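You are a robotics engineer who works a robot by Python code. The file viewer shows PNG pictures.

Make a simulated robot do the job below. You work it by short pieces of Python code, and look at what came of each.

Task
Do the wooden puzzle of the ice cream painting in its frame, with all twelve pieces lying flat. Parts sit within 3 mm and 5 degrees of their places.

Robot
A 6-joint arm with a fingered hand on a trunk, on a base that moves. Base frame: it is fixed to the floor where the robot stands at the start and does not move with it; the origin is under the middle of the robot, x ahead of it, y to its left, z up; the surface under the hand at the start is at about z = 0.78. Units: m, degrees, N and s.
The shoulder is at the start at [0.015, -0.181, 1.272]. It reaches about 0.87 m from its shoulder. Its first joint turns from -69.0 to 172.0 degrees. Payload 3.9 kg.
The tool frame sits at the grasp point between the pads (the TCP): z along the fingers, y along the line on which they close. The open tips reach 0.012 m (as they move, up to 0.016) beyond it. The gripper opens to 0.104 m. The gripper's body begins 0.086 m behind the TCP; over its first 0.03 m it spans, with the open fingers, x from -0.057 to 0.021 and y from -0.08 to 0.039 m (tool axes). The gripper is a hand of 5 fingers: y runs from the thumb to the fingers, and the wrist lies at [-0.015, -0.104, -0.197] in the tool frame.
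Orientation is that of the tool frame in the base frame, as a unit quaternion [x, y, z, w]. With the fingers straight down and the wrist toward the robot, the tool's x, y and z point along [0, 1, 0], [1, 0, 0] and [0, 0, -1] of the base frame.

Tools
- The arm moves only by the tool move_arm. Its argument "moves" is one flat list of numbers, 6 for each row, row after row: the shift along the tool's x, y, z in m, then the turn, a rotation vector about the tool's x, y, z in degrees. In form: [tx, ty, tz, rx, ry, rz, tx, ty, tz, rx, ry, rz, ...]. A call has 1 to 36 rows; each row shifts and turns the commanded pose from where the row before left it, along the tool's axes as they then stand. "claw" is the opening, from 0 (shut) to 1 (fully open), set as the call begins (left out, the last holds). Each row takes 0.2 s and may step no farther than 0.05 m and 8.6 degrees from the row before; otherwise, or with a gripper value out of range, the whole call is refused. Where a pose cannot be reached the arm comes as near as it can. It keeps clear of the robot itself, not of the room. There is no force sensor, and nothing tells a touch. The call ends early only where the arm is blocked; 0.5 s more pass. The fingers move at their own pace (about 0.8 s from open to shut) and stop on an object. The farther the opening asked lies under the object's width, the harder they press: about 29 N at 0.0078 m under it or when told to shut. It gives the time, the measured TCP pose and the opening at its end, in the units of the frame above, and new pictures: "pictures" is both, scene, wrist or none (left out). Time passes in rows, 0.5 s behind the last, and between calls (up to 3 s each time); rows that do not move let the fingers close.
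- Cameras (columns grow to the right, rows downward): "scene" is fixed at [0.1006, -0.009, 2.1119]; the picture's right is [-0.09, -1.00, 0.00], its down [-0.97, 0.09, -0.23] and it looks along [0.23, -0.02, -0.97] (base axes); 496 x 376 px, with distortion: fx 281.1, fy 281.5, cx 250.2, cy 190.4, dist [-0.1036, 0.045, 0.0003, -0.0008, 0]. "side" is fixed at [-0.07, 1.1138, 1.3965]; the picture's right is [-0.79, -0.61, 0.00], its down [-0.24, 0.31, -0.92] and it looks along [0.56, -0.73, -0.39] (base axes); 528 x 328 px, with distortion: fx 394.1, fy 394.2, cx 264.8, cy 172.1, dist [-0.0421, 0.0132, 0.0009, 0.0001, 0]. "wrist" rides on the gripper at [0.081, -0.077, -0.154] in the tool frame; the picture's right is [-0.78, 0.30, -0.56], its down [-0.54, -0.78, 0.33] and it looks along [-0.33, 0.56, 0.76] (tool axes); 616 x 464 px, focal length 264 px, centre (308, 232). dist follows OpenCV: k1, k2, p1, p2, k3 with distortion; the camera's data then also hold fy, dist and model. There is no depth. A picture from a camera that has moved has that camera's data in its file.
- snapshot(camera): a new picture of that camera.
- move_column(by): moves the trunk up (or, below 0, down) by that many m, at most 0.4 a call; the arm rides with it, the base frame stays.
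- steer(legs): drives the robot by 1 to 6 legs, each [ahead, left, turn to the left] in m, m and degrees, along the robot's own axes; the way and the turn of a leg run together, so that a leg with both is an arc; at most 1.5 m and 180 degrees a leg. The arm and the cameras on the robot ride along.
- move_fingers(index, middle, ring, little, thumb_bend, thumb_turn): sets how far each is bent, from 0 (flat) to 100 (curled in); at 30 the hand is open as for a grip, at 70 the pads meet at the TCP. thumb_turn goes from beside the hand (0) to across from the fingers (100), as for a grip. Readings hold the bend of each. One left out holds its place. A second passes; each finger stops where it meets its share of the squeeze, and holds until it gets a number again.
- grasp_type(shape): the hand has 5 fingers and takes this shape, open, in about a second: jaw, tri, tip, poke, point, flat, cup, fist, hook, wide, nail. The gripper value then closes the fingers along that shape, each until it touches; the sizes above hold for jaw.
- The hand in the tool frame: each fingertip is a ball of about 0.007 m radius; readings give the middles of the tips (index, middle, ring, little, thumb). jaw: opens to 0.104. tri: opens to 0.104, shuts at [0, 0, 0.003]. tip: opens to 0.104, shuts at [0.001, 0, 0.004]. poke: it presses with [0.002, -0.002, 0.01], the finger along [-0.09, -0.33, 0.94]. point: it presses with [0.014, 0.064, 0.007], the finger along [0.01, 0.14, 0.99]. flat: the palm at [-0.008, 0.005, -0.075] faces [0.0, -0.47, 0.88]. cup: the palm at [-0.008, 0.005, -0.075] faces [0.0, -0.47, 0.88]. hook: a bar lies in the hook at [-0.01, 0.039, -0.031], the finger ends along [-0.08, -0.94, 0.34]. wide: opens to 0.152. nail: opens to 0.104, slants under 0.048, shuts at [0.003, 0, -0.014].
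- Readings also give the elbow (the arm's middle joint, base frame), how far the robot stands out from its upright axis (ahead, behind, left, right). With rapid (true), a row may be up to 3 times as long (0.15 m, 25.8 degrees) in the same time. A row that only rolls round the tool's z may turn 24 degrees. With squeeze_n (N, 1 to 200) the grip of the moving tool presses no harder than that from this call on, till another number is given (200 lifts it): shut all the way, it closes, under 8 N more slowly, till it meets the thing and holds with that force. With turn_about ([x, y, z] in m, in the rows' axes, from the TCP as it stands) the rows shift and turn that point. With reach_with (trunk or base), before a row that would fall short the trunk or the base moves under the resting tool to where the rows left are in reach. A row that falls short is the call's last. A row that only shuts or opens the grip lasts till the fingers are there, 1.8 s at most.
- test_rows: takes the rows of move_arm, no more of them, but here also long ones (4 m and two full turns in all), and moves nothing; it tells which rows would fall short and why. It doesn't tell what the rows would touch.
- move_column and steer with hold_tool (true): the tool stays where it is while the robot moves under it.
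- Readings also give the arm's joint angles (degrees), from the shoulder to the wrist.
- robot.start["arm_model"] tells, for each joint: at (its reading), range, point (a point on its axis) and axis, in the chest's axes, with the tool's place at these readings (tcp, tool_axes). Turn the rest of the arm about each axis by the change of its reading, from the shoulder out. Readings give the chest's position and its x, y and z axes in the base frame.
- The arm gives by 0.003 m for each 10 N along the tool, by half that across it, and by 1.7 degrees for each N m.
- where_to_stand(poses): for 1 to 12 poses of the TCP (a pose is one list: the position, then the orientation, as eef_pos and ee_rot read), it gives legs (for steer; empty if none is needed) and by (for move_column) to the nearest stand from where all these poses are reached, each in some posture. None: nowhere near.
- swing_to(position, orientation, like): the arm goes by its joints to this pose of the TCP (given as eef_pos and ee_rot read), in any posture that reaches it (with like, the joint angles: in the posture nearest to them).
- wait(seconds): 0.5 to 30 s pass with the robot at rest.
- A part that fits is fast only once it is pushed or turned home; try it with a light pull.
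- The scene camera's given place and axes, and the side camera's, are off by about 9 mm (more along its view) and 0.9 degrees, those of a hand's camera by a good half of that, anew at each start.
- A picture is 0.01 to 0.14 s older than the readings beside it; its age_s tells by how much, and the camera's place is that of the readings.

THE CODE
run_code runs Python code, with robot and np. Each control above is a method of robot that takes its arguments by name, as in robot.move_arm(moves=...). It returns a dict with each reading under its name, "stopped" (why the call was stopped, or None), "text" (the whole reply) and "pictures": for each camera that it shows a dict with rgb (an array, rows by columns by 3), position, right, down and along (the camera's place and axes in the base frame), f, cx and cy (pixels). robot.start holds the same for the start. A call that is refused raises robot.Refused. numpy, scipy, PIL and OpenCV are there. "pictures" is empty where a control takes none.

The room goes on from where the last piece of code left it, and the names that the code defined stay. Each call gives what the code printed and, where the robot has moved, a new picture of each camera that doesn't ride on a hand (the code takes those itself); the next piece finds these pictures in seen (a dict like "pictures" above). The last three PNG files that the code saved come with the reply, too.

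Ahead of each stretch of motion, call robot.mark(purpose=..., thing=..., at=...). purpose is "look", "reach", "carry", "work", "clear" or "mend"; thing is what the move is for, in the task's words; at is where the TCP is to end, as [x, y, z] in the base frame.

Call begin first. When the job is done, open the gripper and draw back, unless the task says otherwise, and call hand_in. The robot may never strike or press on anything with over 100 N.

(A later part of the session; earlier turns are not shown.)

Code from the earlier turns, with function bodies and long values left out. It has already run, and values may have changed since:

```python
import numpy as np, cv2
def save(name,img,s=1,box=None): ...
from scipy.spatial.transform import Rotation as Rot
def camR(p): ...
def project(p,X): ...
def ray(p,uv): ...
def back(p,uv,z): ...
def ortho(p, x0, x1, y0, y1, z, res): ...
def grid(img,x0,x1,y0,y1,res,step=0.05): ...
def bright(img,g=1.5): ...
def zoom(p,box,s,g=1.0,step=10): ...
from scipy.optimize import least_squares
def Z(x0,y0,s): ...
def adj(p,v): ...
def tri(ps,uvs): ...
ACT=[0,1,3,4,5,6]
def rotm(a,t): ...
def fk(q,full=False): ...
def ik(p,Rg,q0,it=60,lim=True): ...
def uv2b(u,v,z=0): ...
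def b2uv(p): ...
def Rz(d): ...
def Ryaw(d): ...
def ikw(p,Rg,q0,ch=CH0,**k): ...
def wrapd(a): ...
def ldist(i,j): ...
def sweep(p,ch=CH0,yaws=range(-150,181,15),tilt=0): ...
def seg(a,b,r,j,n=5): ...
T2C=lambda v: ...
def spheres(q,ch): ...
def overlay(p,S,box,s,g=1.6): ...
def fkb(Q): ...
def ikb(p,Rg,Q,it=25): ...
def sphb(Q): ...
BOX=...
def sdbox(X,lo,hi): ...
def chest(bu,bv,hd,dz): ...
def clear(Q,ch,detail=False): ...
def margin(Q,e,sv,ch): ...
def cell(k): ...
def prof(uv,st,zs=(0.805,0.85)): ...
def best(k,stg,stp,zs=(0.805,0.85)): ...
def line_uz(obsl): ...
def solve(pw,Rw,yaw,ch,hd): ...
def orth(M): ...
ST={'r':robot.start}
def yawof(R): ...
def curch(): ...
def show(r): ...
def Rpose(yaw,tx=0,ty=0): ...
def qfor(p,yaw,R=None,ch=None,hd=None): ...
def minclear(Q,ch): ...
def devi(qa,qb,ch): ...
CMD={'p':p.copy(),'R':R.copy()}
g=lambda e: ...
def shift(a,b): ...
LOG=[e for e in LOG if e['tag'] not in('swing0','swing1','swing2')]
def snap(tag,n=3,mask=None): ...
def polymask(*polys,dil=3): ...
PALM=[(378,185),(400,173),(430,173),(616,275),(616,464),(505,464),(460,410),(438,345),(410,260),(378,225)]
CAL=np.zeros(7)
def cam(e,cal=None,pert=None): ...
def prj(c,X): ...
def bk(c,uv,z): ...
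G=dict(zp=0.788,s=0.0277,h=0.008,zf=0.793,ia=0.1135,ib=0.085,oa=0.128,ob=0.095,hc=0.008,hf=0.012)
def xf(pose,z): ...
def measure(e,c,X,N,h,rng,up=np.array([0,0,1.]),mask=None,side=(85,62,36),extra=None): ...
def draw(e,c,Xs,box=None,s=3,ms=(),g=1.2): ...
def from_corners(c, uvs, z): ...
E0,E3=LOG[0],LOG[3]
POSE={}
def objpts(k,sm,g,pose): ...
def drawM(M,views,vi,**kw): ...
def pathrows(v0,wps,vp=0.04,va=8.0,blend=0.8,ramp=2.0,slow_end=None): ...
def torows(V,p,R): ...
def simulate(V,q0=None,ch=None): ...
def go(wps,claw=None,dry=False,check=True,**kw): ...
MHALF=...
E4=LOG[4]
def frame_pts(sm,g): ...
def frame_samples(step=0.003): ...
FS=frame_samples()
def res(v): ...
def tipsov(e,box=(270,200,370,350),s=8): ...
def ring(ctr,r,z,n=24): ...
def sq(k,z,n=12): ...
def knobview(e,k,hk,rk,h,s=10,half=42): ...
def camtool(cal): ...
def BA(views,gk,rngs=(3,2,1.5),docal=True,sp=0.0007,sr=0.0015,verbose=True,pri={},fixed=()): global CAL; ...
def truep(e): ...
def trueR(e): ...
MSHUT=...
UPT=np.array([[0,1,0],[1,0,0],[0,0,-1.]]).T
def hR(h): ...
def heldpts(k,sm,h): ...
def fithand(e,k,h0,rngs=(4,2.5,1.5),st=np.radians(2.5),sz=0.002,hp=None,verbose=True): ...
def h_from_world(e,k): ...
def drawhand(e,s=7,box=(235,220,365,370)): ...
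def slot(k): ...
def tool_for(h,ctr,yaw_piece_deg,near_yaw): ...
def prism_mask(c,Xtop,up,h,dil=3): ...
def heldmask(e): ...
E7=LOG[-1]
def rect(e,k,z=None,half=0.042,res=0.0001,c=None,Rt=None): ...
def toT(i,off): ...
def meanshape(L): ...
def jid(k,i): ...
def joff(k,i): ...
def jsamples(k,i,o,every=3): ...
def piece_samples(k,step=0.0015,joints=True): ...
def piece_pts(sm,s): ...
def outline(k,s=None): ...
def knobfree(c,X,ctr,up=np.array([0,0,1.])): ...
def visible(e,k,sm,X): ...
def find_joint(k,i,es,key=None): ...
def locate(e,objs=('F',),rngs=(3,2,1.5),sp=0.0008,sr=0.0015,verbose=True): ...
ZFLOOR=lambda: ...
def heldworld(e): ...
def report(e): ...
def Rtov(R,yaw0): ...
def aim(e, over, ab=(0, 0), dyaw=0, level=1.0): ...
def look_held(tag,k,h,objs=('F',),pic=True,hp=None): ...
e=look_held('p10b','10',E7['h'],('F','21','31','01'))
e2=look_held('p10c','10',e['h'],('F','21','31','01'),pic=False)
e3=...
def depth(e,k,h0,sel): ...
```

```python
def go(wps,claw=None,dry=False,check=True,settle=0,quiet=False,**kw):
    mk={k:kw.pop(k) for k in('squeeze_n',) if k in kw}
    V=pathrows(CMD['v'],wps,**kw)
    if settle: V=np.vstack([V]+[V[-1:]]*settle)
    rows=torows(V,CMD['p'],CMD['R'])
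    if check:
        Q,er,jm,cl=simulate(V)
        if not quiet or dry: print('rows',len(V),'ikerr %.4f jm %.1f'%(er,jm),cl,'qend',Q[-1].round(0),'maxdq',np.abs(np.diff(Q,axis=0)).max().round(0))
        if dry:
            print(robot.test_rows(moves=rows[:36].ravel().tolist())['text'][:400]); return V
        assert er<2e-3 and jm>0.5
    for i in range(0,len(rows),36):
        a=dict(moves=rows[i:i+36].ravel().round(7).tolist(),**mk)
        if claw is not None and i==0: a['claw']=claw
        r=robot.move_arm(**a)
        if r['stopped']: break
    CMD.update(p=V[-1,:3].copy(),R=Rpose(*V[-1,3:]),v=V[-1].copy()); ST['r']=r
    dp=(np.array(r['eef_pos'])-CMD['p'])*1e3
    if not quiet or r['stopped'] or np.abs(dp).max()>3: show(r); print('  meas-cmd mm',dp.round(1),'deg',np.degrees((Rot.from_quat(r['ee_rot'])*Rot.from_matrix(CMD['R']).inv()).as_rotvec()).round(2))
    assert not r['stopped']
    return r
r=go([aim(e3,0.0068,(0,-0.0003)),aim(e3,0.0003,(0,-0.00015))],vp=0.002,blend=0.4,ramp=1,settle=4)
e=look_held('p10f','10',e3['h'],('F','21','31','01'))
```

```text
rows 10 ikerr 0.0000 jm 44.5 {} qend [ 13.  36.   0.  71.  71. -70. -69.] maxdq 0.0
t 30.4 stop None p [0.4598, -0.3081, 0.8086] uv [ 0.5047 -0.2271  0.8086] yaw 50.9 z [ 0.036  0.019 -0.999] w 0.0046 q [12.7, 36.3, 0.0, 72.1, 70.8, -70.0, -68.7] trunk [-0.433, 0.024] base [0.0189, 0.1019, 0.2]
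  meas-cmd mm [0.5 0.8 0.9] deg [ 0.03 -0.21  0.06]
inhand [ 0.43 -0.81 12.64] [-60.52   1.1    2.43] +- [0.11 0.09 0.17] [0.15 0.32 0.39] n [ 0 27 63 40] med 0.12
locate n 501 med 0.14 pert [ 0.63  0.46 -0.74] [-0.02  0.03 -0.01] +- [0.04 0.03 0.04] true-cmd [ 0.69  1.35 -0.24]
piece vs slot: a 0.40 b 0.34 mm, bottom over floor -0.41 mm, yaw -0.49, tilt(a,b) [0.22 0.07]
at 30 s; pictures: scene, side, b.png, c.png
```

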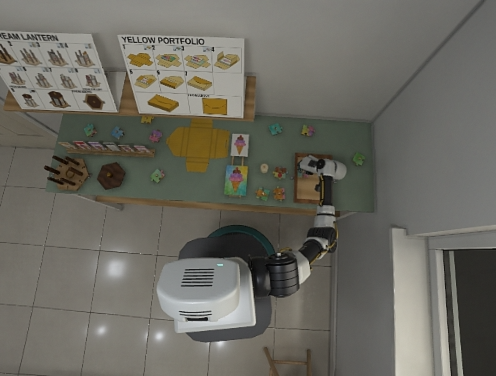

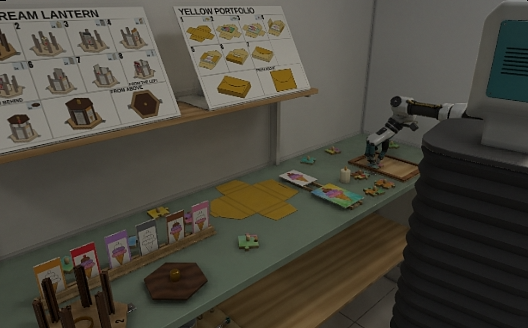

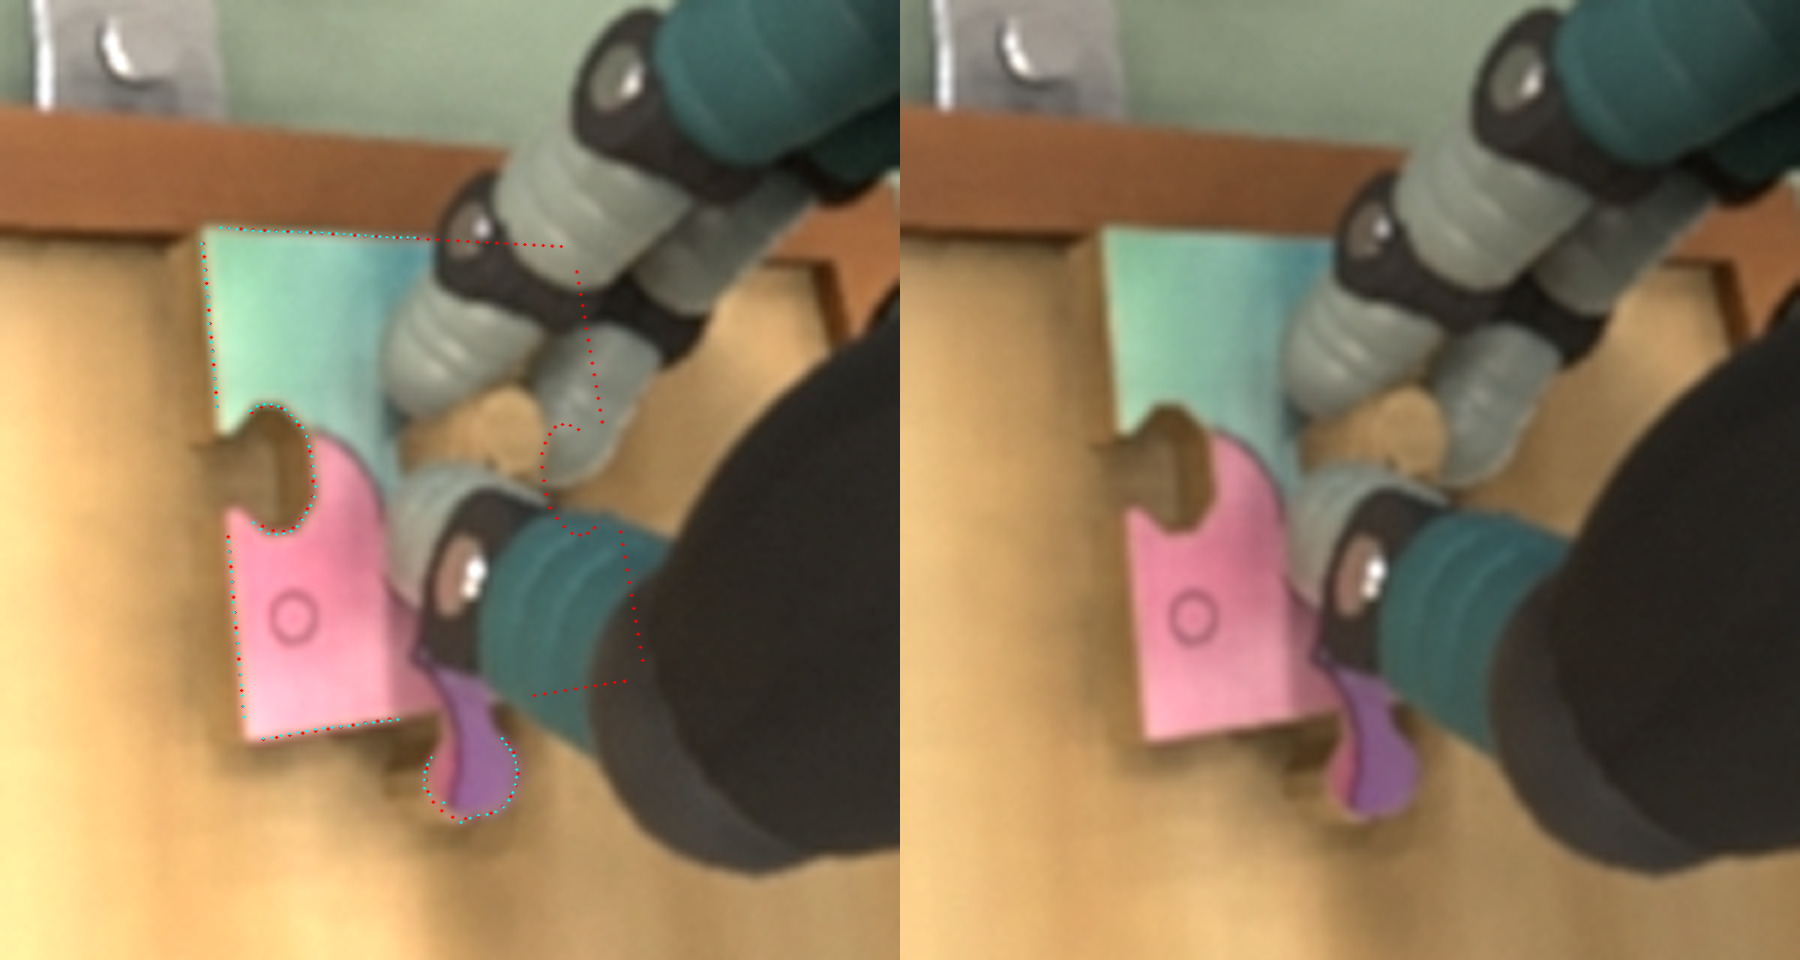

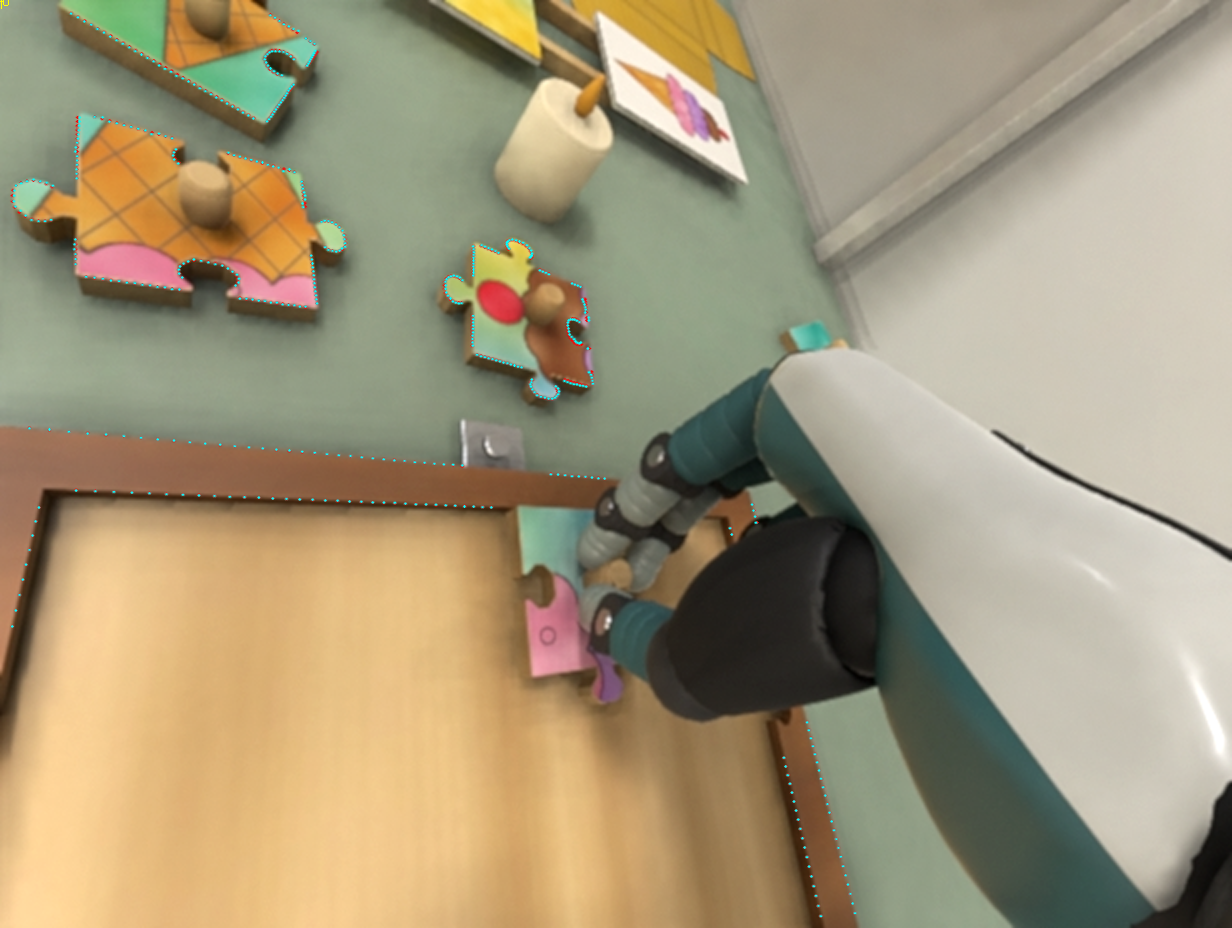

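```python
r=show(robot.wait(seconds=1.0))
e4=look_held('p10g','10',e['h'],('F','21','31','01'),pic=False)
def gsh(a,b,box):
    f=lambda e:np.ascontiguousarray(e['im'][box[1]:box[3],box[0]:box[2],0]).astype(np.float32)
    return shift(f(a),f(b)).round(2)
print('circle',gsh(e3,e,(267,310,282,326)),gsh(e3,e4,(267,310,282,326)),gsh(E7,e3,(267,310,282,326)))
for x in LOG[7:]: print(x['tag'],'eef-cmd',((x['pe']-x['cmd']['p'])*1e3).round(1),'cam-cmd',((x['p']-x['cmd']['p'])*1e3).round(1),'true-cmd',((truep(x)-x['cmd']['p'])*1e3).round(2),np.degrees(Rot.from_matrix(trueR(x)@x['cmd']['R'].T).as_rotvec()).round(2))
```

```text
t 31.4 stop None p [0.4598, -0.3081, 0.8086] uv [ 0.5047 -0.2271  0.8086] yaw 50.9 z [ 0.036  0.019 -0.999] w 0.0046 q [12.7, 36.3, 0.0, 72.1, 70.8, -70.0, -68.7] trunk [-0.433, 0.024] base [0.0189, 0.1019, 0.2]
inhand [ 0.44 -0.78 12.73] [-60.5    1.44   2.33] +- [0.11 0.09 0.17] [0.15 0.33 0.39] n [ 0 27 63 43] med 0.13
locate n 502 med 0.13 pert [ 0.63  0.4  -0.65] [-0.02  0.03 -0.  ] +- [0.04 0.03 0.04] true-cmd [ 0.67  1.41 -0.26]
piece vs slot: a 0.38 b 0.44 mm, bottom over floor -0.52 mm, yaw -0.46, tilt(a,b) [ 0.46 -0.19]
circle [-0.03 -0.05] [-0.09 -0.09] [ 0.05 -0.01]
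p10a eef-cmd [0.7 0.2 1.3] cam-cmd [ 1.1  2.5 -0.5] true-cmd [ 1.18  2.03 -0.16] [ 0.15 -0.28 -0.01]
p10b eef-cmd [-0.4 -0.4  1. ] cam-cmd [-0.2 -1.1  0.1] true-cmd [-0.31  0.7   0.17] [ 0.18 -0.13  0.26]
p10c eef-cmd [-0.4 -0.4  1. ] cam-cmd [-0.2 -1.1  0.1] true-cmd [-0.32  0.7   0.17] [ 0.18 -0.13  0.26]
p10d eef-cmd [-0.  -0.1  1.3] cam-cmd [ 0.2 -0.9  0.3] true-cmd [0.11 0.99 0.49] [ 0.19 -0.14  0.27]
p10e0 eef-cmd [-0.  -0.1  1.3] cam-cmd [ 0.2 -0.8  0.3] true-cmd [0.07 1.03 0.44] [ 0.19 -0.15  0.27]
p10e1 eef-cmd [-0.  -0.1  1.3] cam-cmd [ 0.2 -0.9  0.3] true-cmd [0.08 0.96 0.48] [ 0.18 -0.14  0.27]
p10f eef-cmd [0.5 0.8 0.9] cam-cmd [0.1 0.9 0.5] true-cmd [ 0.69  1.35 -0.24] [ 0.11 -0.28  0.04]
p10g eef-cmd [0.5 0.8 0.9] cam-cmd [0.  1.  0.4] true-cmd [ 0.67  1.41 -0.26] [ 0.12 -0.28  0.04]
at 31 s; pictures: scene, side
```

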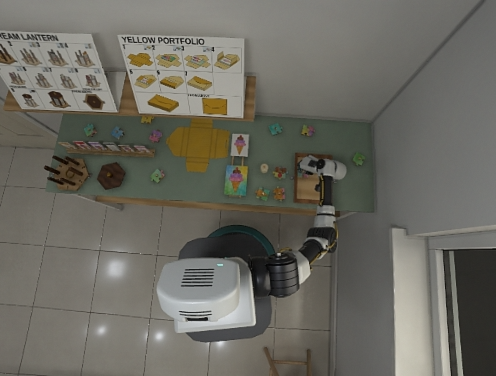

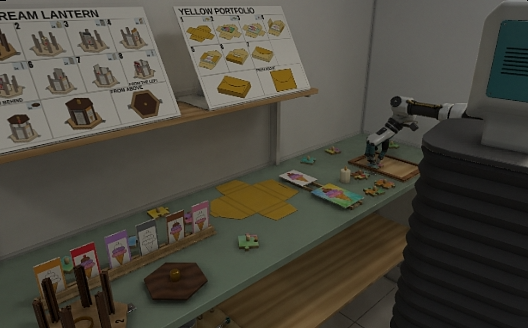

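```python
r=go([aim(e4,-0.0005,(0.00005,0.0),level=0)],vp=0.002,ramp=1,settle=3,quiet=True)
e5=look_held('p10h','10',e4['h'],('F','21','31','01'),pic=False)
robot.mark(purpose='clear',thing='left edge puzzle piece (blue, purple, pink)',at=[float(x) for x in CMD['p'].round(3)])
r=show(robot.move_arm(moves=[0]*6,claw=0.22)); print(r['fingertips'])
e6=snap('o10',mask=MHALF|MSHUT)
save('c.png',zoom(e6['im'].astype(np.uint8),(225,170,445,390),5,1.3))
```

```text
inhand [ 0.26 -0.76 13.05] [-60.42   1.03   2.77] +- [0.12 0.1  0.18] [0.16 0.35 0.42] n [ 0 27 63 38] med 0.12
locate n 502 med 0.15 pert [-0.27  0.19  0.02] [-0.01  0.01 -0.03] +- [0.04 0.03 0.04] true-cmd [ 0.67  0.88 -0.04]
piece vs slot: a 0.31 b -0.57 mm, bottom over floor -0.60 mm, yaw 0.11, tilt(a,b) [0.38 0.34]
t 33.9 stop None p [0.4591, -0.3104, 0.8087] uv [ 0.5044 -0.2295  0.8087] yaw 51.3 z [ 0.035  0.022 -0.999] w 0.0249 q [12.9, 36.4, 0.0, 71.6, 71.1, -70.4, -69.4] trunk [-0.433, 0.024] base [0.0189, 0.1019, 0.2]
[[0.0076, 0.0186, 0.0038], [-0.0084, 0.0187, 0.0041], [-0.0248, -0.0069, -0.0579], [-0.0354, -0.0084, -0.0625], [-0.0001, -0.0205, 0.0028]]
at 34 s; pictures: scene, side, c.png
```

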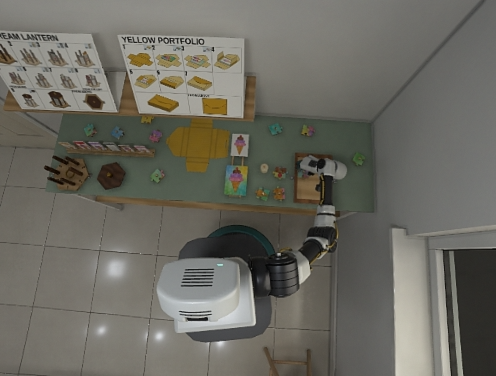

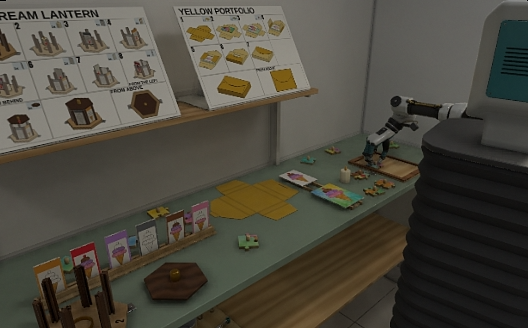

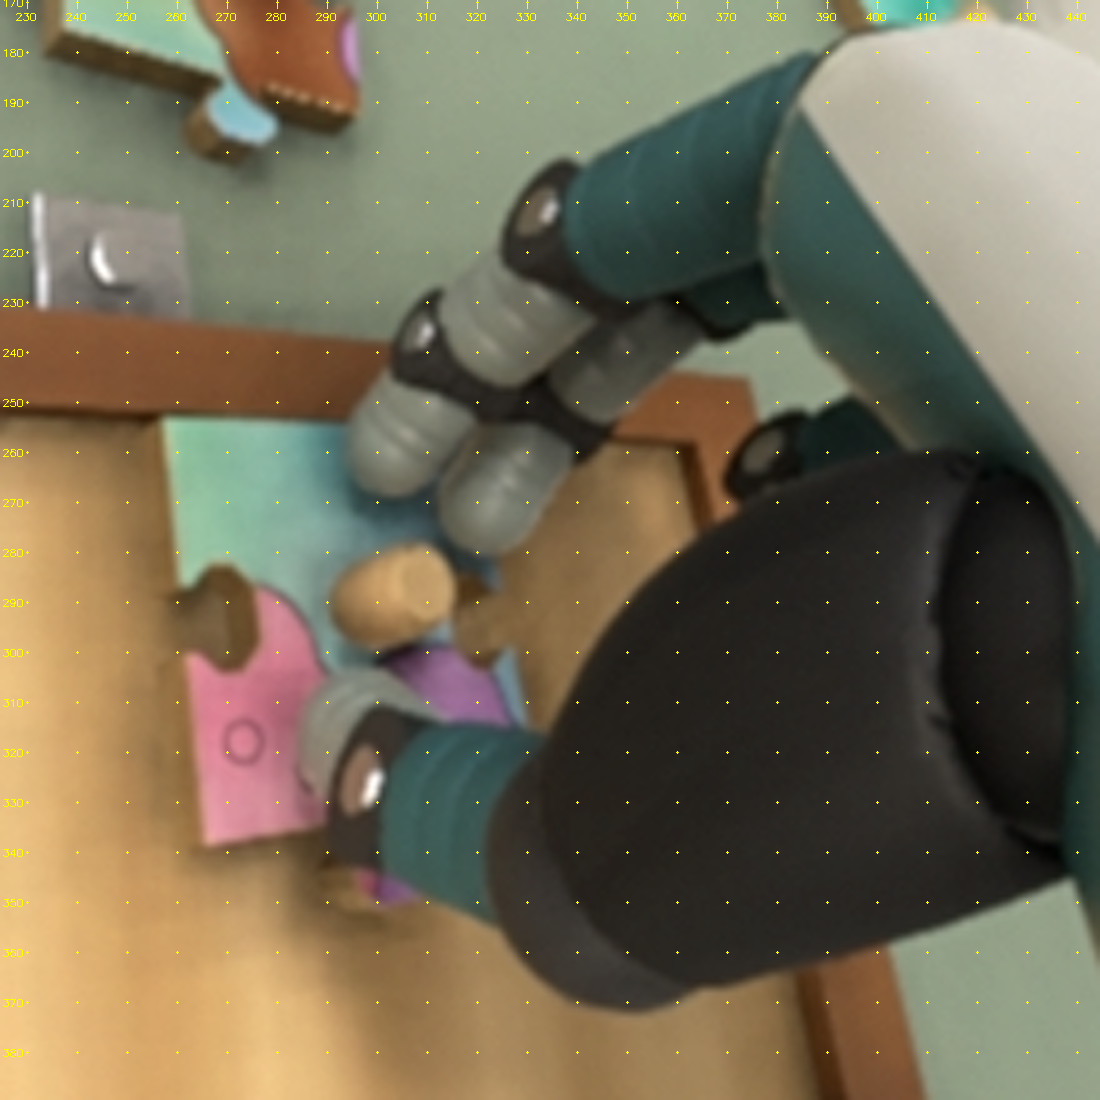

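```python
MREL=polymask(PALM,[(390,176),(338,200),(325,212),(323,222),(310,227),(303,238),(301,246),(293,258),(296,267),(304,270),(312,268),(314,277),(322,282),(330,279),(338,264),(348,256),(366,238),(380,235)],
 [(425,260),(390,248),(370,260),(369,274),(345,294),(333,315),(314,312),(303,303),(290,303),(284,314),(285,326),(291,342),(302,347),(324,353),(338,369),(356,373),(440,348)],dil=2)
e6['mask']=MREL
G['zq']=ZFLOOR()+0.008
def objpts(k,sm,g,pose):
    if k=='F': X,N=frame_pts(sm,g); R,t=xf(pose,g['zf']); h=np.where(sm[:,2]>0,g['hf'],g['hc'])
    else: X,N=piece_pts(sm,g['s']); R,t=xf(pose,g['zq'] if k.endswith('p') else g['zp']); h=np.full(len(sm),g['h'])
    return X@R.T+t,N@R.T,h
def zof(k): return G['zq'] if k.endswith('p') else G['zp']
def placedmask(e,keys,dil=3):
    m=np.zeros((464,616),bool); c=cam(e)
    for k in keys:
        R,t=xf(POSE[k],zof(k)); X=outline(k[:2])@R.T+t
        if ((X-c[0])@c[1])[:,2].min()<0.03: continue
        m|=prism_mask(c,X,np.array([0,0,1.]),0.003 if k.endswith('p') else 0.008,dil)
        m|=prism_mask(c,ring(t,0.0062,t[2]+0.016,10),np.array([0,0,1.]),0.016,dil)
    return m
def visible(e,k,sm,X):
    if k=='F':
        if e['tag'] in('start','held','tri'): return ~((sm[:,0]==2)&(sm[:,2]==0))
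        if e.get('placed'):
            m=placedmask(e,e['placed']); u=prj(cam(e),X).round().astype(int); return ~m[u[:,1].clip(0,463),u[:,0].clip(0,615)]
        return None
    ok=knobfree(cam(e),X,np.r_[POSE[k][:2],zof(k)])
    for o in e.get('placed',()):
        if o!=k: ok&=knobfree(cam(e),X,np.r_[POSE[o][:2],zof(o)])
    return ok
def inframe(k):
    d=Rz(np.degrees(POSE['F'][2])).T@(np.r_[POSE[k][:2],0]-slot(k[:2])); return np.array([d[0]*1e3,d[1]*1e3,wrapd(np.degrees(POSE[k][2]-POSE['F'][2]))])
def nominal(k): return np.r_[slot(k[:2])[:2],POSE['F'][2]]
def fitobj(es,k,rngs=(3,2,1.5),freez=False,verbose=True):
    z=0.0; sm=piece_samples(k[:2],0.001)
    for rng in rngs:
        M=[]
        for e in es:
            X,N,h=objpts(k,sm,G,POSE[k]); X=X+[0,0,z]; m=measure(e,cam(e),X,N,h,rng,mask=e.get('maskF'),extra=visible(e,k,sm,X)); M.append((e,sm[m['ok']],m))
        def dd(v): return np.concatenate([((prj(cam(e),objpts(k,s,G,v[:3])[0]+[0,0,v[3]])-m['u'])*m['n']).sum(1) for e,s,m in M])
        W=np.concatenate([m['wt'] for e,s,m in M]); p0=POSE[k].copy()
        def rr(v):
            x=dd(v)*W*0.6; return np.r_[np.sign(x)*np.sqrt(np.log1p(x*x)),v[3]/(0.003 if freez else 1e-6),(v[:3]-p0)/[0.01,0.01,0.3]]
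        sol=least_squares(rr,np.r_[POSE[k],z],x_scale=[1e-3,1e-3,0.02,1e-3]); POSE[k]=sol.x[:3].copy(); z=sol.x[3]
    sd=np.sqrt(np.diag(np.linalg.pinv(sol.jac.T@sol.jac)))
    if verbose: print(k,inframe(k).round(2) if k.endswith('p') else (POSE[k][:2].round(4),np.degrees(POSE[k][2]).round(1)),'dz %.2f'%(z*1e3),'+-',(sd*[1e3,1e3,57.3,1e3]).round(2),'n',len(W),'med %.2f'%np.median(np.abs(dd(sol.x))))
    return M
POSE['10p']=nominal('10'); e6['placed']=['10p']
locate(e6,('F','21','31','01'))
M=fitobj([e6],'10p',freez=True); M=fitobj([e6],'10p')
print('true tool now vs before',(truep(e6)-truep(e5))*1e3)
hh=fithand(e6,'10',e5['h']); report(e6)
save('c.png',drawhand(e6))
```

```text
locate n 503 med 0.14 pert [-0.18  0.18  0.01] [-0.02  0.02 -0.02] +- [0.04 0.03 0.04] true-cmd [ 0.66  0.84 -0.06]
10p [-0.01 -0.52  0.79] dz -0.57 +- [0.11 0.05 0.11 0.19] n 122 med 0.10
10p [-0.33 -0.69  0.77] dz -0.00 +- [0.03 0.04 0.11 0.  ] n 122 med 0.13
true tool now vs before [-0.01866917 -0.03473969 -0.01671109]
inhand [ 0.72 -1.   12.57] [-60.09   0.4    3.  ] +- [0.12 0.12 0.25] [0.15 0.19 0.38] n [33 26 63 15] med 0.11
piece vs slot: a -0.25 b -0.61 mm, bottom over floor -0.15 mm, yaw 0.42, tilt(a,b) [-0.04  0.86]
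at 34 s; pictures: c.png
```

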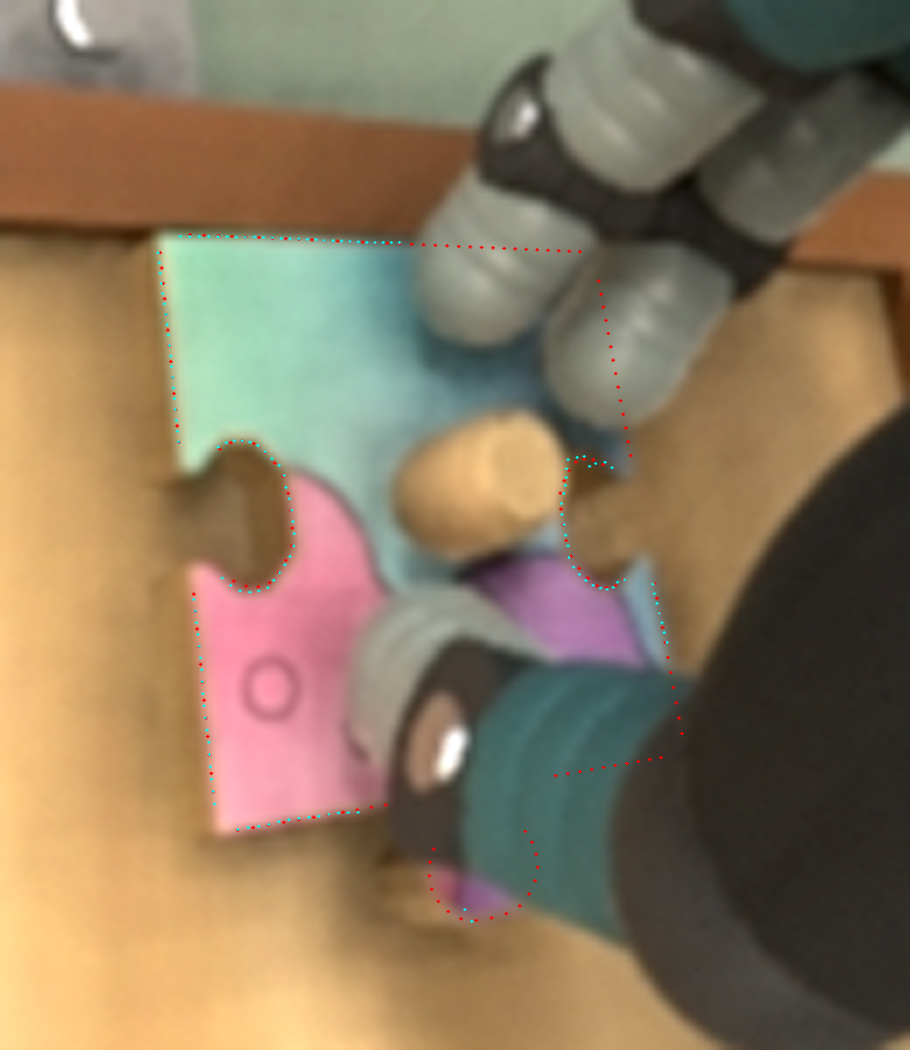

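```python
ch=curch(); prev=None
for x in LOG[7:]:
    if x['tag'] in('p10c','p10e0','p10e1','p10g'): continue
    qc,_=ikw(x['cmd']['p'],x['cmd']['R'],x['q'],ch,it=100); 
    J=None; pp,RR,pts,axs,_=fk(qc,True); J=np.array([np.r_[np.cross(axs[i],pp-pts[i]),axs[i]] for i in ACT]).T
    d=np.r_[ch[1].T@(truep(x)-x['cmd']['p']),ch[1].T@Rot.from_matrix(trueR(x)@x['cmd']['R'].T).as_rotvec()]
    print(x['tag'],'dq cmd',None if prev is None else (qc-prev)[ACT].round(2),'err',np.degrees(np.linalg.solve(J,d)).round(3),'read-cmd',(x['q']-qc)[ACT].round(1)); prev=qc
print(ST['r']['text'])
```

```text
p10a dq cmd None err [-0.059 -0.16   0.146  0.054  0.257 -0.007] read-cmd [-0.4 -0.2  1.2 -0.4  0.2  0.9]
p10b dq cmd [-1.48  0.46 -1.24  2.71  3.39 -2.5 ] err [-0.053  0.067  0.008  0.378 -0.057 -0.322] read-cmd [-0.4  0.1  1.1 -0.1 -0.1  0.6]
p10d dq cmd [-0.  0.  0.  0.  0.  0.] err [ 0.     0.033  0.032  0.326 -0.091 -0.279] read-cmd [-0.4  0.1  1.2 -0.1 -0.1  0.6]
p10f dq cmd [ 0.79 -0.98 -2.01 -0.58  0.38 -1.11] err [-0.098 -0.075  0.108  0.162  0.245 -0.144] read-cmd [-0.4 -0.   1.2 -0.3  0.1  0.8]
p10h dq cmd [ 0.18  0.03 -0.28  0.17 -0.33 -0.56] err [ 0.032 -0.031 -0.091  0.282  0.11  -0.275] read-cmd [-0.4  0.   0.9 -0.2  0.   0.7]
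o10 dq cmd [0. 0. 0. 0. 0. 0.] err [ 0.035 -0.034 -0.092  0.26   0.102 -0.262] read-cmd [-0.4  0.   0.9 -0.2  0.   0.7]
time: 33.9
eef_pos: [0.4591, -0.3104, 0.8087]
ee_rot: [0.331, 0.943, 0.016, 0.013]
gripper_width: 0.0249
shape: tri
bend: [61.0, 61.0, 97.0, 97.0, 60.0, 100.0]
fingertips: [[0.0076, 0.0186, 0.0038], [-0.0084, 0.0187, 0.0041], [-0.0248, -0.0069, -0.0579], [-0.0354, -0.0084, -0.0625], [-0.0001, -0.0205, 0.0028]]
joint angles: [12.9, 36.4, 0.0, 71.6, 71.1, -70.4, -69.4]
elbow: [0.1158, -0.2787, 1.0766]
joints allow a turn about the tool's z of: [210.0, -40.0]
trunk travel left (down, up): [-0.433, 0.024]
robot x, y, heading: [0.0189, 0.1019, 0.2]
stands out: [0.502, 0.299, 0.284, 0.56]
chest position: [-0.0114, 0.0946, 1.3278]
chest axes: [[1.0, -0.0001, -0.0029], [0.0001, 1.0, 0.0036], [0.0029, -0.0036, 1.0]]
at 34 s; pictures: none, as the robot has not moved
```

```python
def prof2(p,ch,hd,zs,tx=0,ty=0,YW=np.arange(-170,181,5.)):
    RW=np.array([Rpose(y,tx,ty) for y in YW]); ms=[];Qs=[]
    for z in zs:
        Q,e,sv=solve(np.tile(np.r_[p[:2],z],(len(YW),1)),RW,YW,ch,hd); ms.append(margin(Q,e,sv,ch));Qs.append(Q)
    return YW,np.min(ms,0),Qs[0]
def plan(k,p,th,chg,hdg,chp,hdp,tx=0,ty=0,n=3,zg=(0.802,0.84)):
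    Y,g,Qg=prof2(p,chg,hdg,zg,tx,ty);_,pl,Qp=prof2(slot(k),chp,hdp,(0.808,0.84),tx,ty); d0=wrapd(np.degrees(POSE['F'][2])-th); out=[]
    for d in(d0,d0-360*np.sign(d0)):
        pp=np.interp(Y+d,Y,pl,left=-3,right=-3); m=np.minimum(g,pp)
        for i in np.argsort(-m)[:n]:
            if m[i]>0: out.append((round(float(m[i]),2),int(Y[i]),int(round(Y[i]+d)),round(float(g[i]),2),round(float(pp[i]),2),Qg[i].round(0).tolist(),Qp[np.abs(Y-Y[i]-d).argmin()].round(0).tolist()))
    return sorted(out,reverse=True)[:n]
ch=curch()
for tx,ty in[(0,0),(-5,0),(5,0),(0,5),(0,-5)]:
    print(tx,ty)
    for o in plan('01',POSE['01'],np.degrees(POSE['01'][2]),ch,0,ch,0,tx,ty): print('  ',o)
```

```text
0 0
   (0.4, 60, -116, 0.4, 0.78, [14.0, 23.0, 0.0, 80.0, 56.0, -78.0, -66.0], [42.0, 13.0, 0.0, 25.0, -27.0, -80.0, 113.0])
   (0.38, 80, -96, 0.38, 2.0, [22.0, 21.0, 0.0, 68.0, 57.0, -90.0, -87.0], [30.0, 14.0, 0.0, 46.0, -26.0, -77.0, 94.0])
   (0.38, 65, -111, 0.38, 1.44, [16.0, 23.0, 0.0, 77.0, 57.0, -81.0, -72.0], [38.0, 13.0, 0.0, 32.0, -27.0, -80.0, 108.0])
-5 0
   (0.62, 80, -96, 0.62, 1.75, [23.0, 23.0, 0.0, 65.0, 63.0, -90.0, -90.0], [30.0, 12.0, 0.0, 44.0, -33.0, -76.0, 98.0])
   (0.61, 65, -111, 0.61, 0.97, [15.0, 25.0, 0.0, 76.0, 64.0, -79.0, -74.0], [41.0, 11.0, 0.0, 26.0, -33.0, -79.0, 112.0])
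   (0.6, 75, -101, 0.6, 1.83, [20.0, 24.0, 0.0, 69.0, 64.0, -86.0, -85.0], [33.0, 12.0, 0.0, 39.0, -33.0, -78.0, 102.0])
5 0
   (0.22, 55, -121, 0.22, 0.71, [13.0, 20.0, 0.0, 82.0, 47.0, -79.0, -59.0], [44.0, 14.0, 0.0, 25.0, -20.0, -81.0, 114.0])
   (0.18, 60, -116, 0.18, 1.3, [15.0, 20.0, 0.0, 80.0, 48.0, -81.0, -64.0], [40.0, 14.0, 0.0, 32.0, -20.0, -82.0, 110.0])
   (0.15, 65, -111, 0.15, 1.74, [17.0, 20.0, 0.0, 78.0, 49.0, -84.0, -69.0], [37.0, 14.0, 0.0, 37.0, -20.0, -81.0, 105.0])
0 5
   (0.51, 55, -121, 0.51, 1.27, [15.0, 23.0, 0.0, 77.0, 57.0, -79.0, -61.0], [39.0, 12.0, 0.0, 30.0, -27.0, -82.0, 120.0])
   (0.46, 60, -116, 0.46, 1.81, [18.0, 23.0, 0.0, 74.0, 57.0, -82.0, -66.0], [36.0, 13.0, 0.0, 36.0, -27.0, -81.0, 115.0])
   (0.43, 65, -111, 0.43, 2.01, [20.0, 22.0, 0.0, 71.0, 58.0, -85.0, -71.0], [33.0, 13.0, 0.0, 41.0, -27.0, -80.0, 110.0])
0 -5
   (0.37, 85, -91, 0.37, 2.08, [20.0, 22.0, 0.0, 71.0, 58.0, -89.0, -93.0], [32.0, 13.0, 0.0, 43.0, -27.0, -77.0, 88.0])
   (0.37, 80, -96, 0.37, 1.98, [18.0, 22.0, 0.0, 74.0, 58.0, -86.0, -88.0], [35.0, 13.0, 0.0, 38.0, -27.0, -78.0, 92.0])
   (0.34, 75, -101, 0.34, 1.51, [16.0, 23.0, 0.0, 77.0, 57.0, -83.0, -83.0], [38.0, 13.0, 0.0, 33.0, -27.0, -79.0, 97.0])
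at 34 s; pictures: none, as the robot has not moved
```

```python
def triw(obsl):
    Aa=np.zeros((3,3));b=np.zeros(3)
    for e,uv in obsl:
        c=cam(e);d=c[1]@np.array([(uv[0]-307.5)/c[2],(uv[1]-231.5)/c[2],1]);d/=np.linalg.norm(d);M_=np.eye(3)-np.outer(d,d);Aa+=M_;b+=M_@c[0]
    return np.linalg.solve(Aa,b)
tip=triw([(E0,(185.7,143.3)),(E7,(292.5,56))]); base=triw([(E0,(183,153)),(E7,(284.5,72))]); print(b2uv(tip).round(4),b2uv(base).round(4))
print('top rim',b2uv(bk(cam(E0),[(162,150),(200,157),(177,139),(184,168)],base[2])).round(4))
ct=camtool(CAL)
def ontoolx(uv,x):
    d=ct[1]@np.array([(uv[0]-307.5)/ct[2],(uv[1]-231.5)/ct[2],1]); return (ct[0]+d*(x-ct[0][0])/d[0]).round(3)
for nm,uv in[('tipback',(296,250)),('DIP back',(306,230)),('PIP back',(330,204)),('PIP top',(339,201)),('MCP',(386,180))]: print(nm,ontoolx(uv,0.009))
for nm,uv in[('th nail',(286,326)),('th IP',(293,342)),('th mid',(324,353)),('th MCP',(350,372))]: print(nm,ontoolx(uv,0.003))
```

```text
[ 0.5066 -0.0322  0.8443] [ 0.5073 -0.0329  0.8282]
top rim [[ 0.4927 -0.0195  0.8282]
 [ 0.5171 -0.0461  0.8282]
 [ 0.5147 -0.0185  0.8282]
 [ 0.4935 -0.0452  0.8282]]
tipback [0.009 0.031 0.019]
DIP back [0.009 0.049 0.015]
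PIP back [ 0.009  0.063 -0.01 ]
PIP top [ 0.009  0.059 -0.021]
MCP [ 0.009  0.05  -0.065]
th nail [ 0.003 -0.027  0.006]
th IP [ 0.003 -0.037 -0.009]
th mid [ 0.003 -0.042 -0.039]
th MCP [ 0.003 -0.049 -0.058]
at 34 s; pictures: none, as the robot has not moved
```

```python
BOX['candle']=([0.488,-0.052,0.78],[0.526,-0.014,0.83]); BOX['flame']=([0.503,-0.037,0.78],[0.511,-0.028,0.845])
TILT=(-2.2,-0.9); HN=np.array([0.0003,-0.0006,0.0132]); OFF=np.array([0.0006,0.001,-0.0001])
NAME={'00':'blue top left corner piece','01':'cherry piece','02':'yellow top right corner piece','10':'left edge puzzle piece (blue, purple, pink)','11':'purple and pink middle piece','12':'right edge piece (yellow, purple, pink)','20':'green left edge piece','21':'cone middle piece','22':'teal right edge piece','30':'green bottom left corner piece','31':'cone tip piece','32':'teal bottom right corner piece'}
PLACED=['10p']; LOOSE=['21','31','01','30','32']
def pick_pose(k,yaw,dz=0,tilt=None):
    tilt=TILT if tilt is None else tilt
    return np.r_[np.r_[POSE[k][:2],G['zp']+dz]-Rpose(yaw,*tilt)@HN-OFF,yaw,tilt]
def mark(p,k,v): robot.mark(purpose=p,thing=NAME[k],at=[round(float(x),3) for x in v[:3]])
def above(dz): return CMD['v']+[0,0,dz,0,0,0]
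def look_grasp(k,mask=None,objs=()):
    e=snap('g'+k,mask=MREL if mask is None else mask); e['placed']=list(PLACED)
    R=e['R']; h0=np.r_[R.T@(np.r_[POSE[k][:2],G['zp']]-e['p']),0,0,0]
    w=Rot.from_matrix(UPT.T@R.T@Rz(np.degrees(POSE[k][2]))); zz=w.as_matrix()[:,2]; h0[4:]=[-zz[1],zz[0]]
    Rr=Rot.from_rotvec([h0[4],h0[5],0]).as_matrix().T@w.as_matrix(); h0[3]=np.arctan2(Rr[1,0],Rr[0,0])
    h=fithand(e,k,h0,rngs=(4,3,2,1.5),st=np.radians(0.5),sz=0.001); print('  knob off aim',((h[:3]-HN)*1e3).round(1))
    return e
def grip(k,e,n=12):
    r=robot.move_arm(moves=[0]*6,claw=0.0,squeeze_n=n); ST['r']=r; print('width',r['gripper_width'],np.array(r['fingertips'])[[0,1,4]].tolist())
    c=snap('c'+k,mask=MSHUT); h0=e['h'].copy(); h0[:2]=HN[:2]
    fithand(c,k,h0,rngs=(4,3,2,1.5),st=np.radians(3),sz=0.002); return c
g=pick_pose('01',70); mark('reach','01',g)
r=go([above(0.03),pick_pose('01',70,0.032),g],vp=0.025,blend=0.7,settle=1)
eg=look_grasp('01')
save('b.png',np.hstack([drawhand(eg,6,(225,215,375,375)),zoom(eg['im'].astype(np.uint8),(190,100,430,356),4,1.2,1000)[:960]]))
```

```text
rows 10 ikerr 0.0000 jm 30.3 {'candle': (0.021, 8), 'flame': (0.033, 8)} qend [ 17.  24.   0.  75.  60. -83. -78.] maxdq 4.0
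t 36.1 stop None p [0.4699, -0.1972, 0.8038] uv [ 0.4962 -0.1161  0.8038] yaw 70.2 z [ 0.03   0.031 -0.999] w 0.0249 q [17.0, 23.3, 0.0, 75.2, 60.1, -83.0, -77.6] trunk [-0.433, 0.024] base [0.0189, 0.1019, 0.2]
  meas-cmd mm [0.3 0.3 1.4] deg [ 0.03 -0.12  0.19]
inhand [ 0.34 -0.63 13.5 ] [96.56  0.74  2.49] +- [0.1  0.1  0.22] [0.12 0.2  0.2 ] n [59 37 27 24] med 0.1
  knob off aim [ 0.  -0.   0.3]
at 36 s; pictures: scene, side, b.png
```

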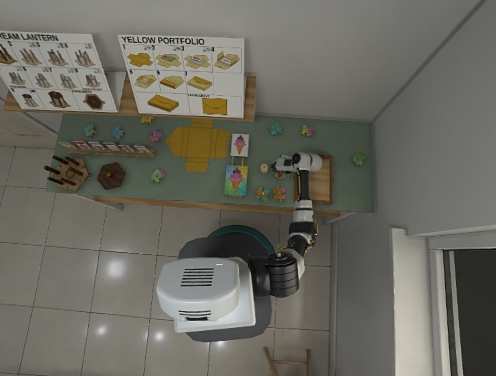

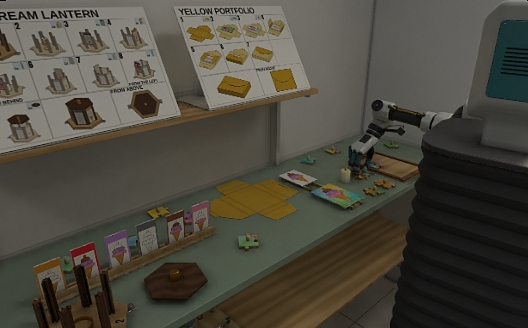

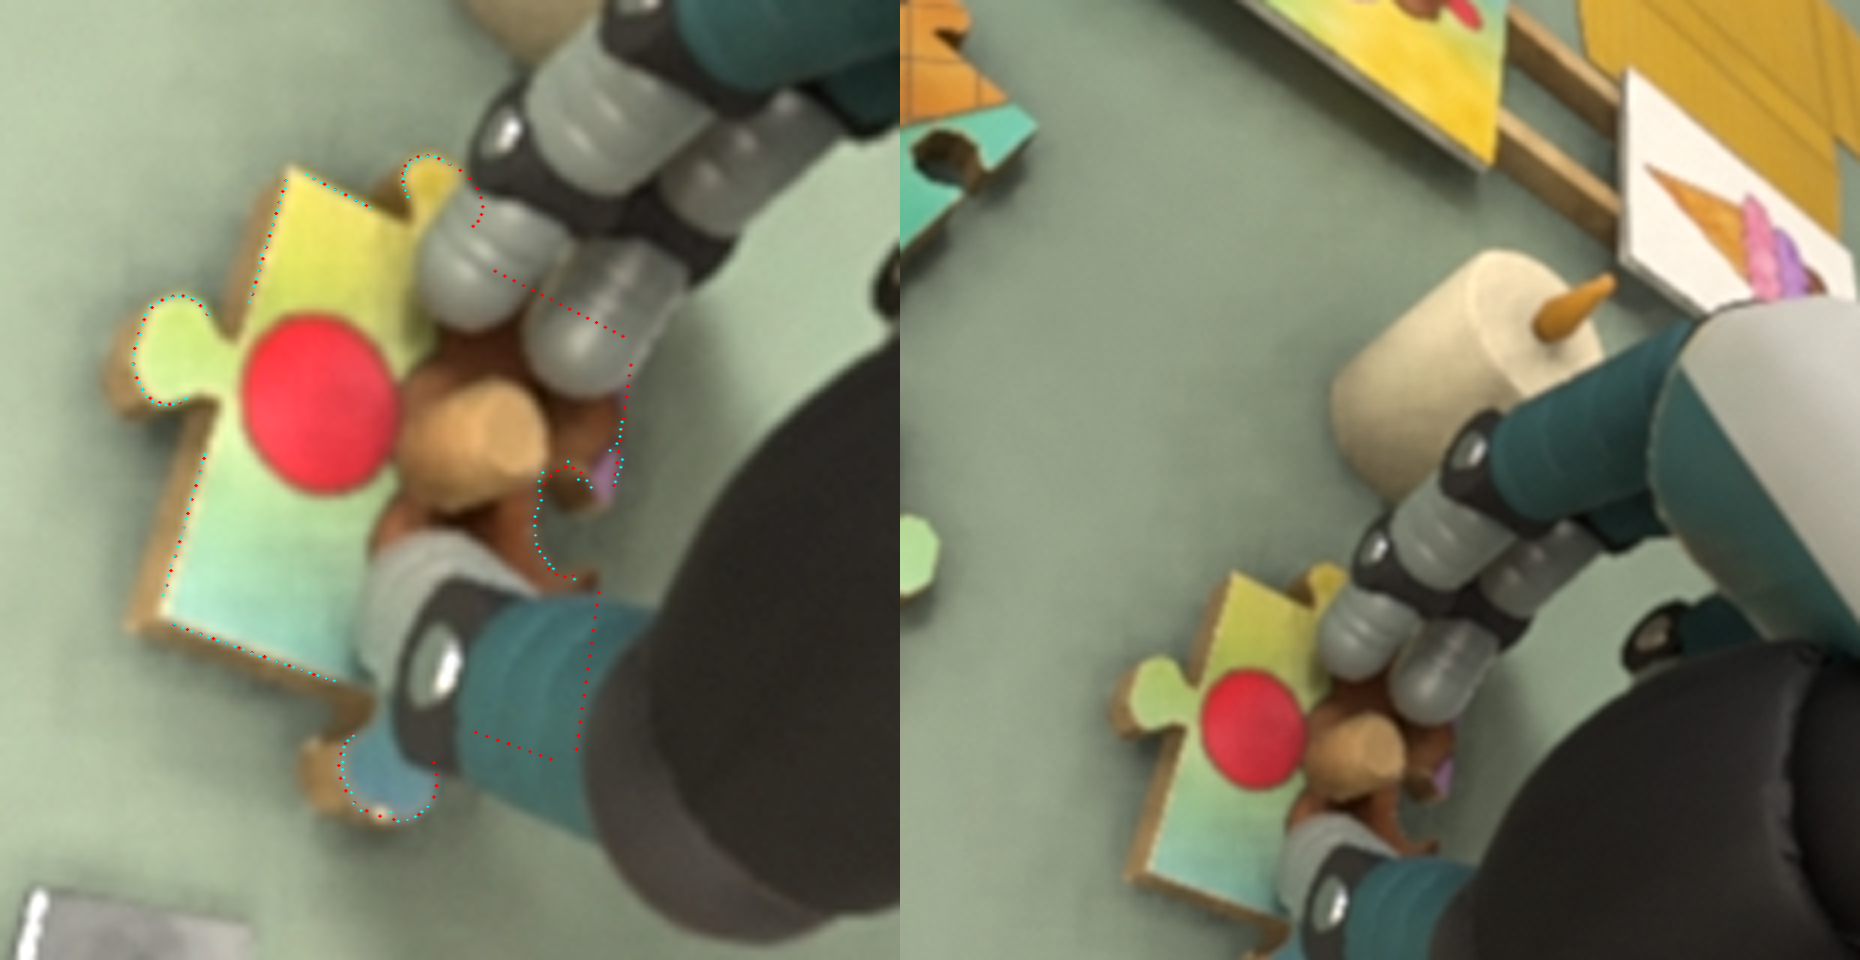

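```python
def place_pose(k,h,near_yaw,over,ab=(0,0)):
    Rf=Rz(np.degrees(POSE['F'][2])); Rt=Rf@hR(h).T; pd=slot(k)+Rf@np.r_[ab,0]; pd[2]=ZFLOOR()+G['h']+over
    return np.r_[pd-Rt@h[:3]-OFF,Rtov(Rt,near_yaw)]
def look_held(tag,k,h,objs=None,pic=True,hp=None):
    e=snap(tag,mask=MSHUT); e['placed']=list(PLACED); h=fithand(e,k,h,rngs=(3,2,1.5),st=np.radians(1.5),sz=0.001,hp=hp); e['maskF']=e['mask']|heldmask(e)
    e['pert'][:3]=0.5*(e['cmd']['p']+OFF-e['p'])
    locate(e,['F']+[o for o in LOOSE if o!=k and o in('21','31','01')] if objs is None else objs); report(e)
    if pic:
        save('b.png',np.hstack([drawhand(e,6,(225,215,375,375)),zoom(e['im'].clip(0,255).astype(np.uint8),(225,215,375,375),6,1.3,1000)]))
        save('c.png',draw(e,cam(e),[e['fm'][0]],(0,0,616,464),2,[e['fm'][1]]))
    return e
ec=grip('01',eg)
t=place_pose('01',ec['h'],-106,0.0105); print(t); mark('carry','01',t-[0,0,0.0105,0,0,0]); LOOSE.remove('01')
r=go([above(0.043),t+[0,0,0.028,0,0,0],t+[0,0,0.012,0,0,0],t],blend=0.5,settle=4)
e=look_held('p01a','01',ec['h'])
save('a.png',drawhand(ec,5))
```

```text
width 0.0054 [[0.0093, 0.0052, 0.0029], [-0.0091, 0.0067, 0.0032], [0.0007, -0.0108, 0.001]]
inhand [-0.37 -0.74 12.37] [93.57  0.34  3.34] +- [0.1 0.1 0.2] [0.13 0.35 0.23] n [59 51  0 17] med 0.13
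[   0.50362724   -0.37095722    0.81817545 -102.77178369   -3.3364142    -0.33962061]
rows 30 ikerr 0.0000 jm 29.6 {'candle': (0.024, 0), 'flame': (0.035, 0), 'self': (0.031, 19)} qend [ 34.  12.   0.  40. -30. -80. 102.] maxdq 9.0
t 44.0 stop None p [0.5052, -0.3714, 0.8191] uv [ 0.5601 -0.2819  0.8191] yaw -102.9 z [-0.022 -0.05  -0.999] w 0.0045 q [34.1, 12.3, 0.0, 40.7, -30.1, -81.4, 101.5] trunk [-0.433, 0.024] base [0.0189, 0.1019, 0.2]
  meas-cmd mm [ 1.6 -0.4  0.9] deg [ 0.32  0.17 -0.11]
inhand [-0.39 -0.72 12.79] [94.    1.39  6.02] +- [0.13 0.11 0.24] [0.19 0.36 0.28] n [55 53  0 19] med 0.19
locate n 177 med 0.10 pert [-1.64  0.39 -0.17] [ 0.04  0.03 -0.  ] +- [0.04 0.06 0.11] true-cmd [0.67 0.4  0.11]
piece vs slot: a 0.06 b -0.55 mm, bottom over floor 10.30 mm, yaw 0.45, tilt(a,b) [-0.89 -2.92]
at 44 s; pictures: scene, side, b.png, c.png, a.png
```

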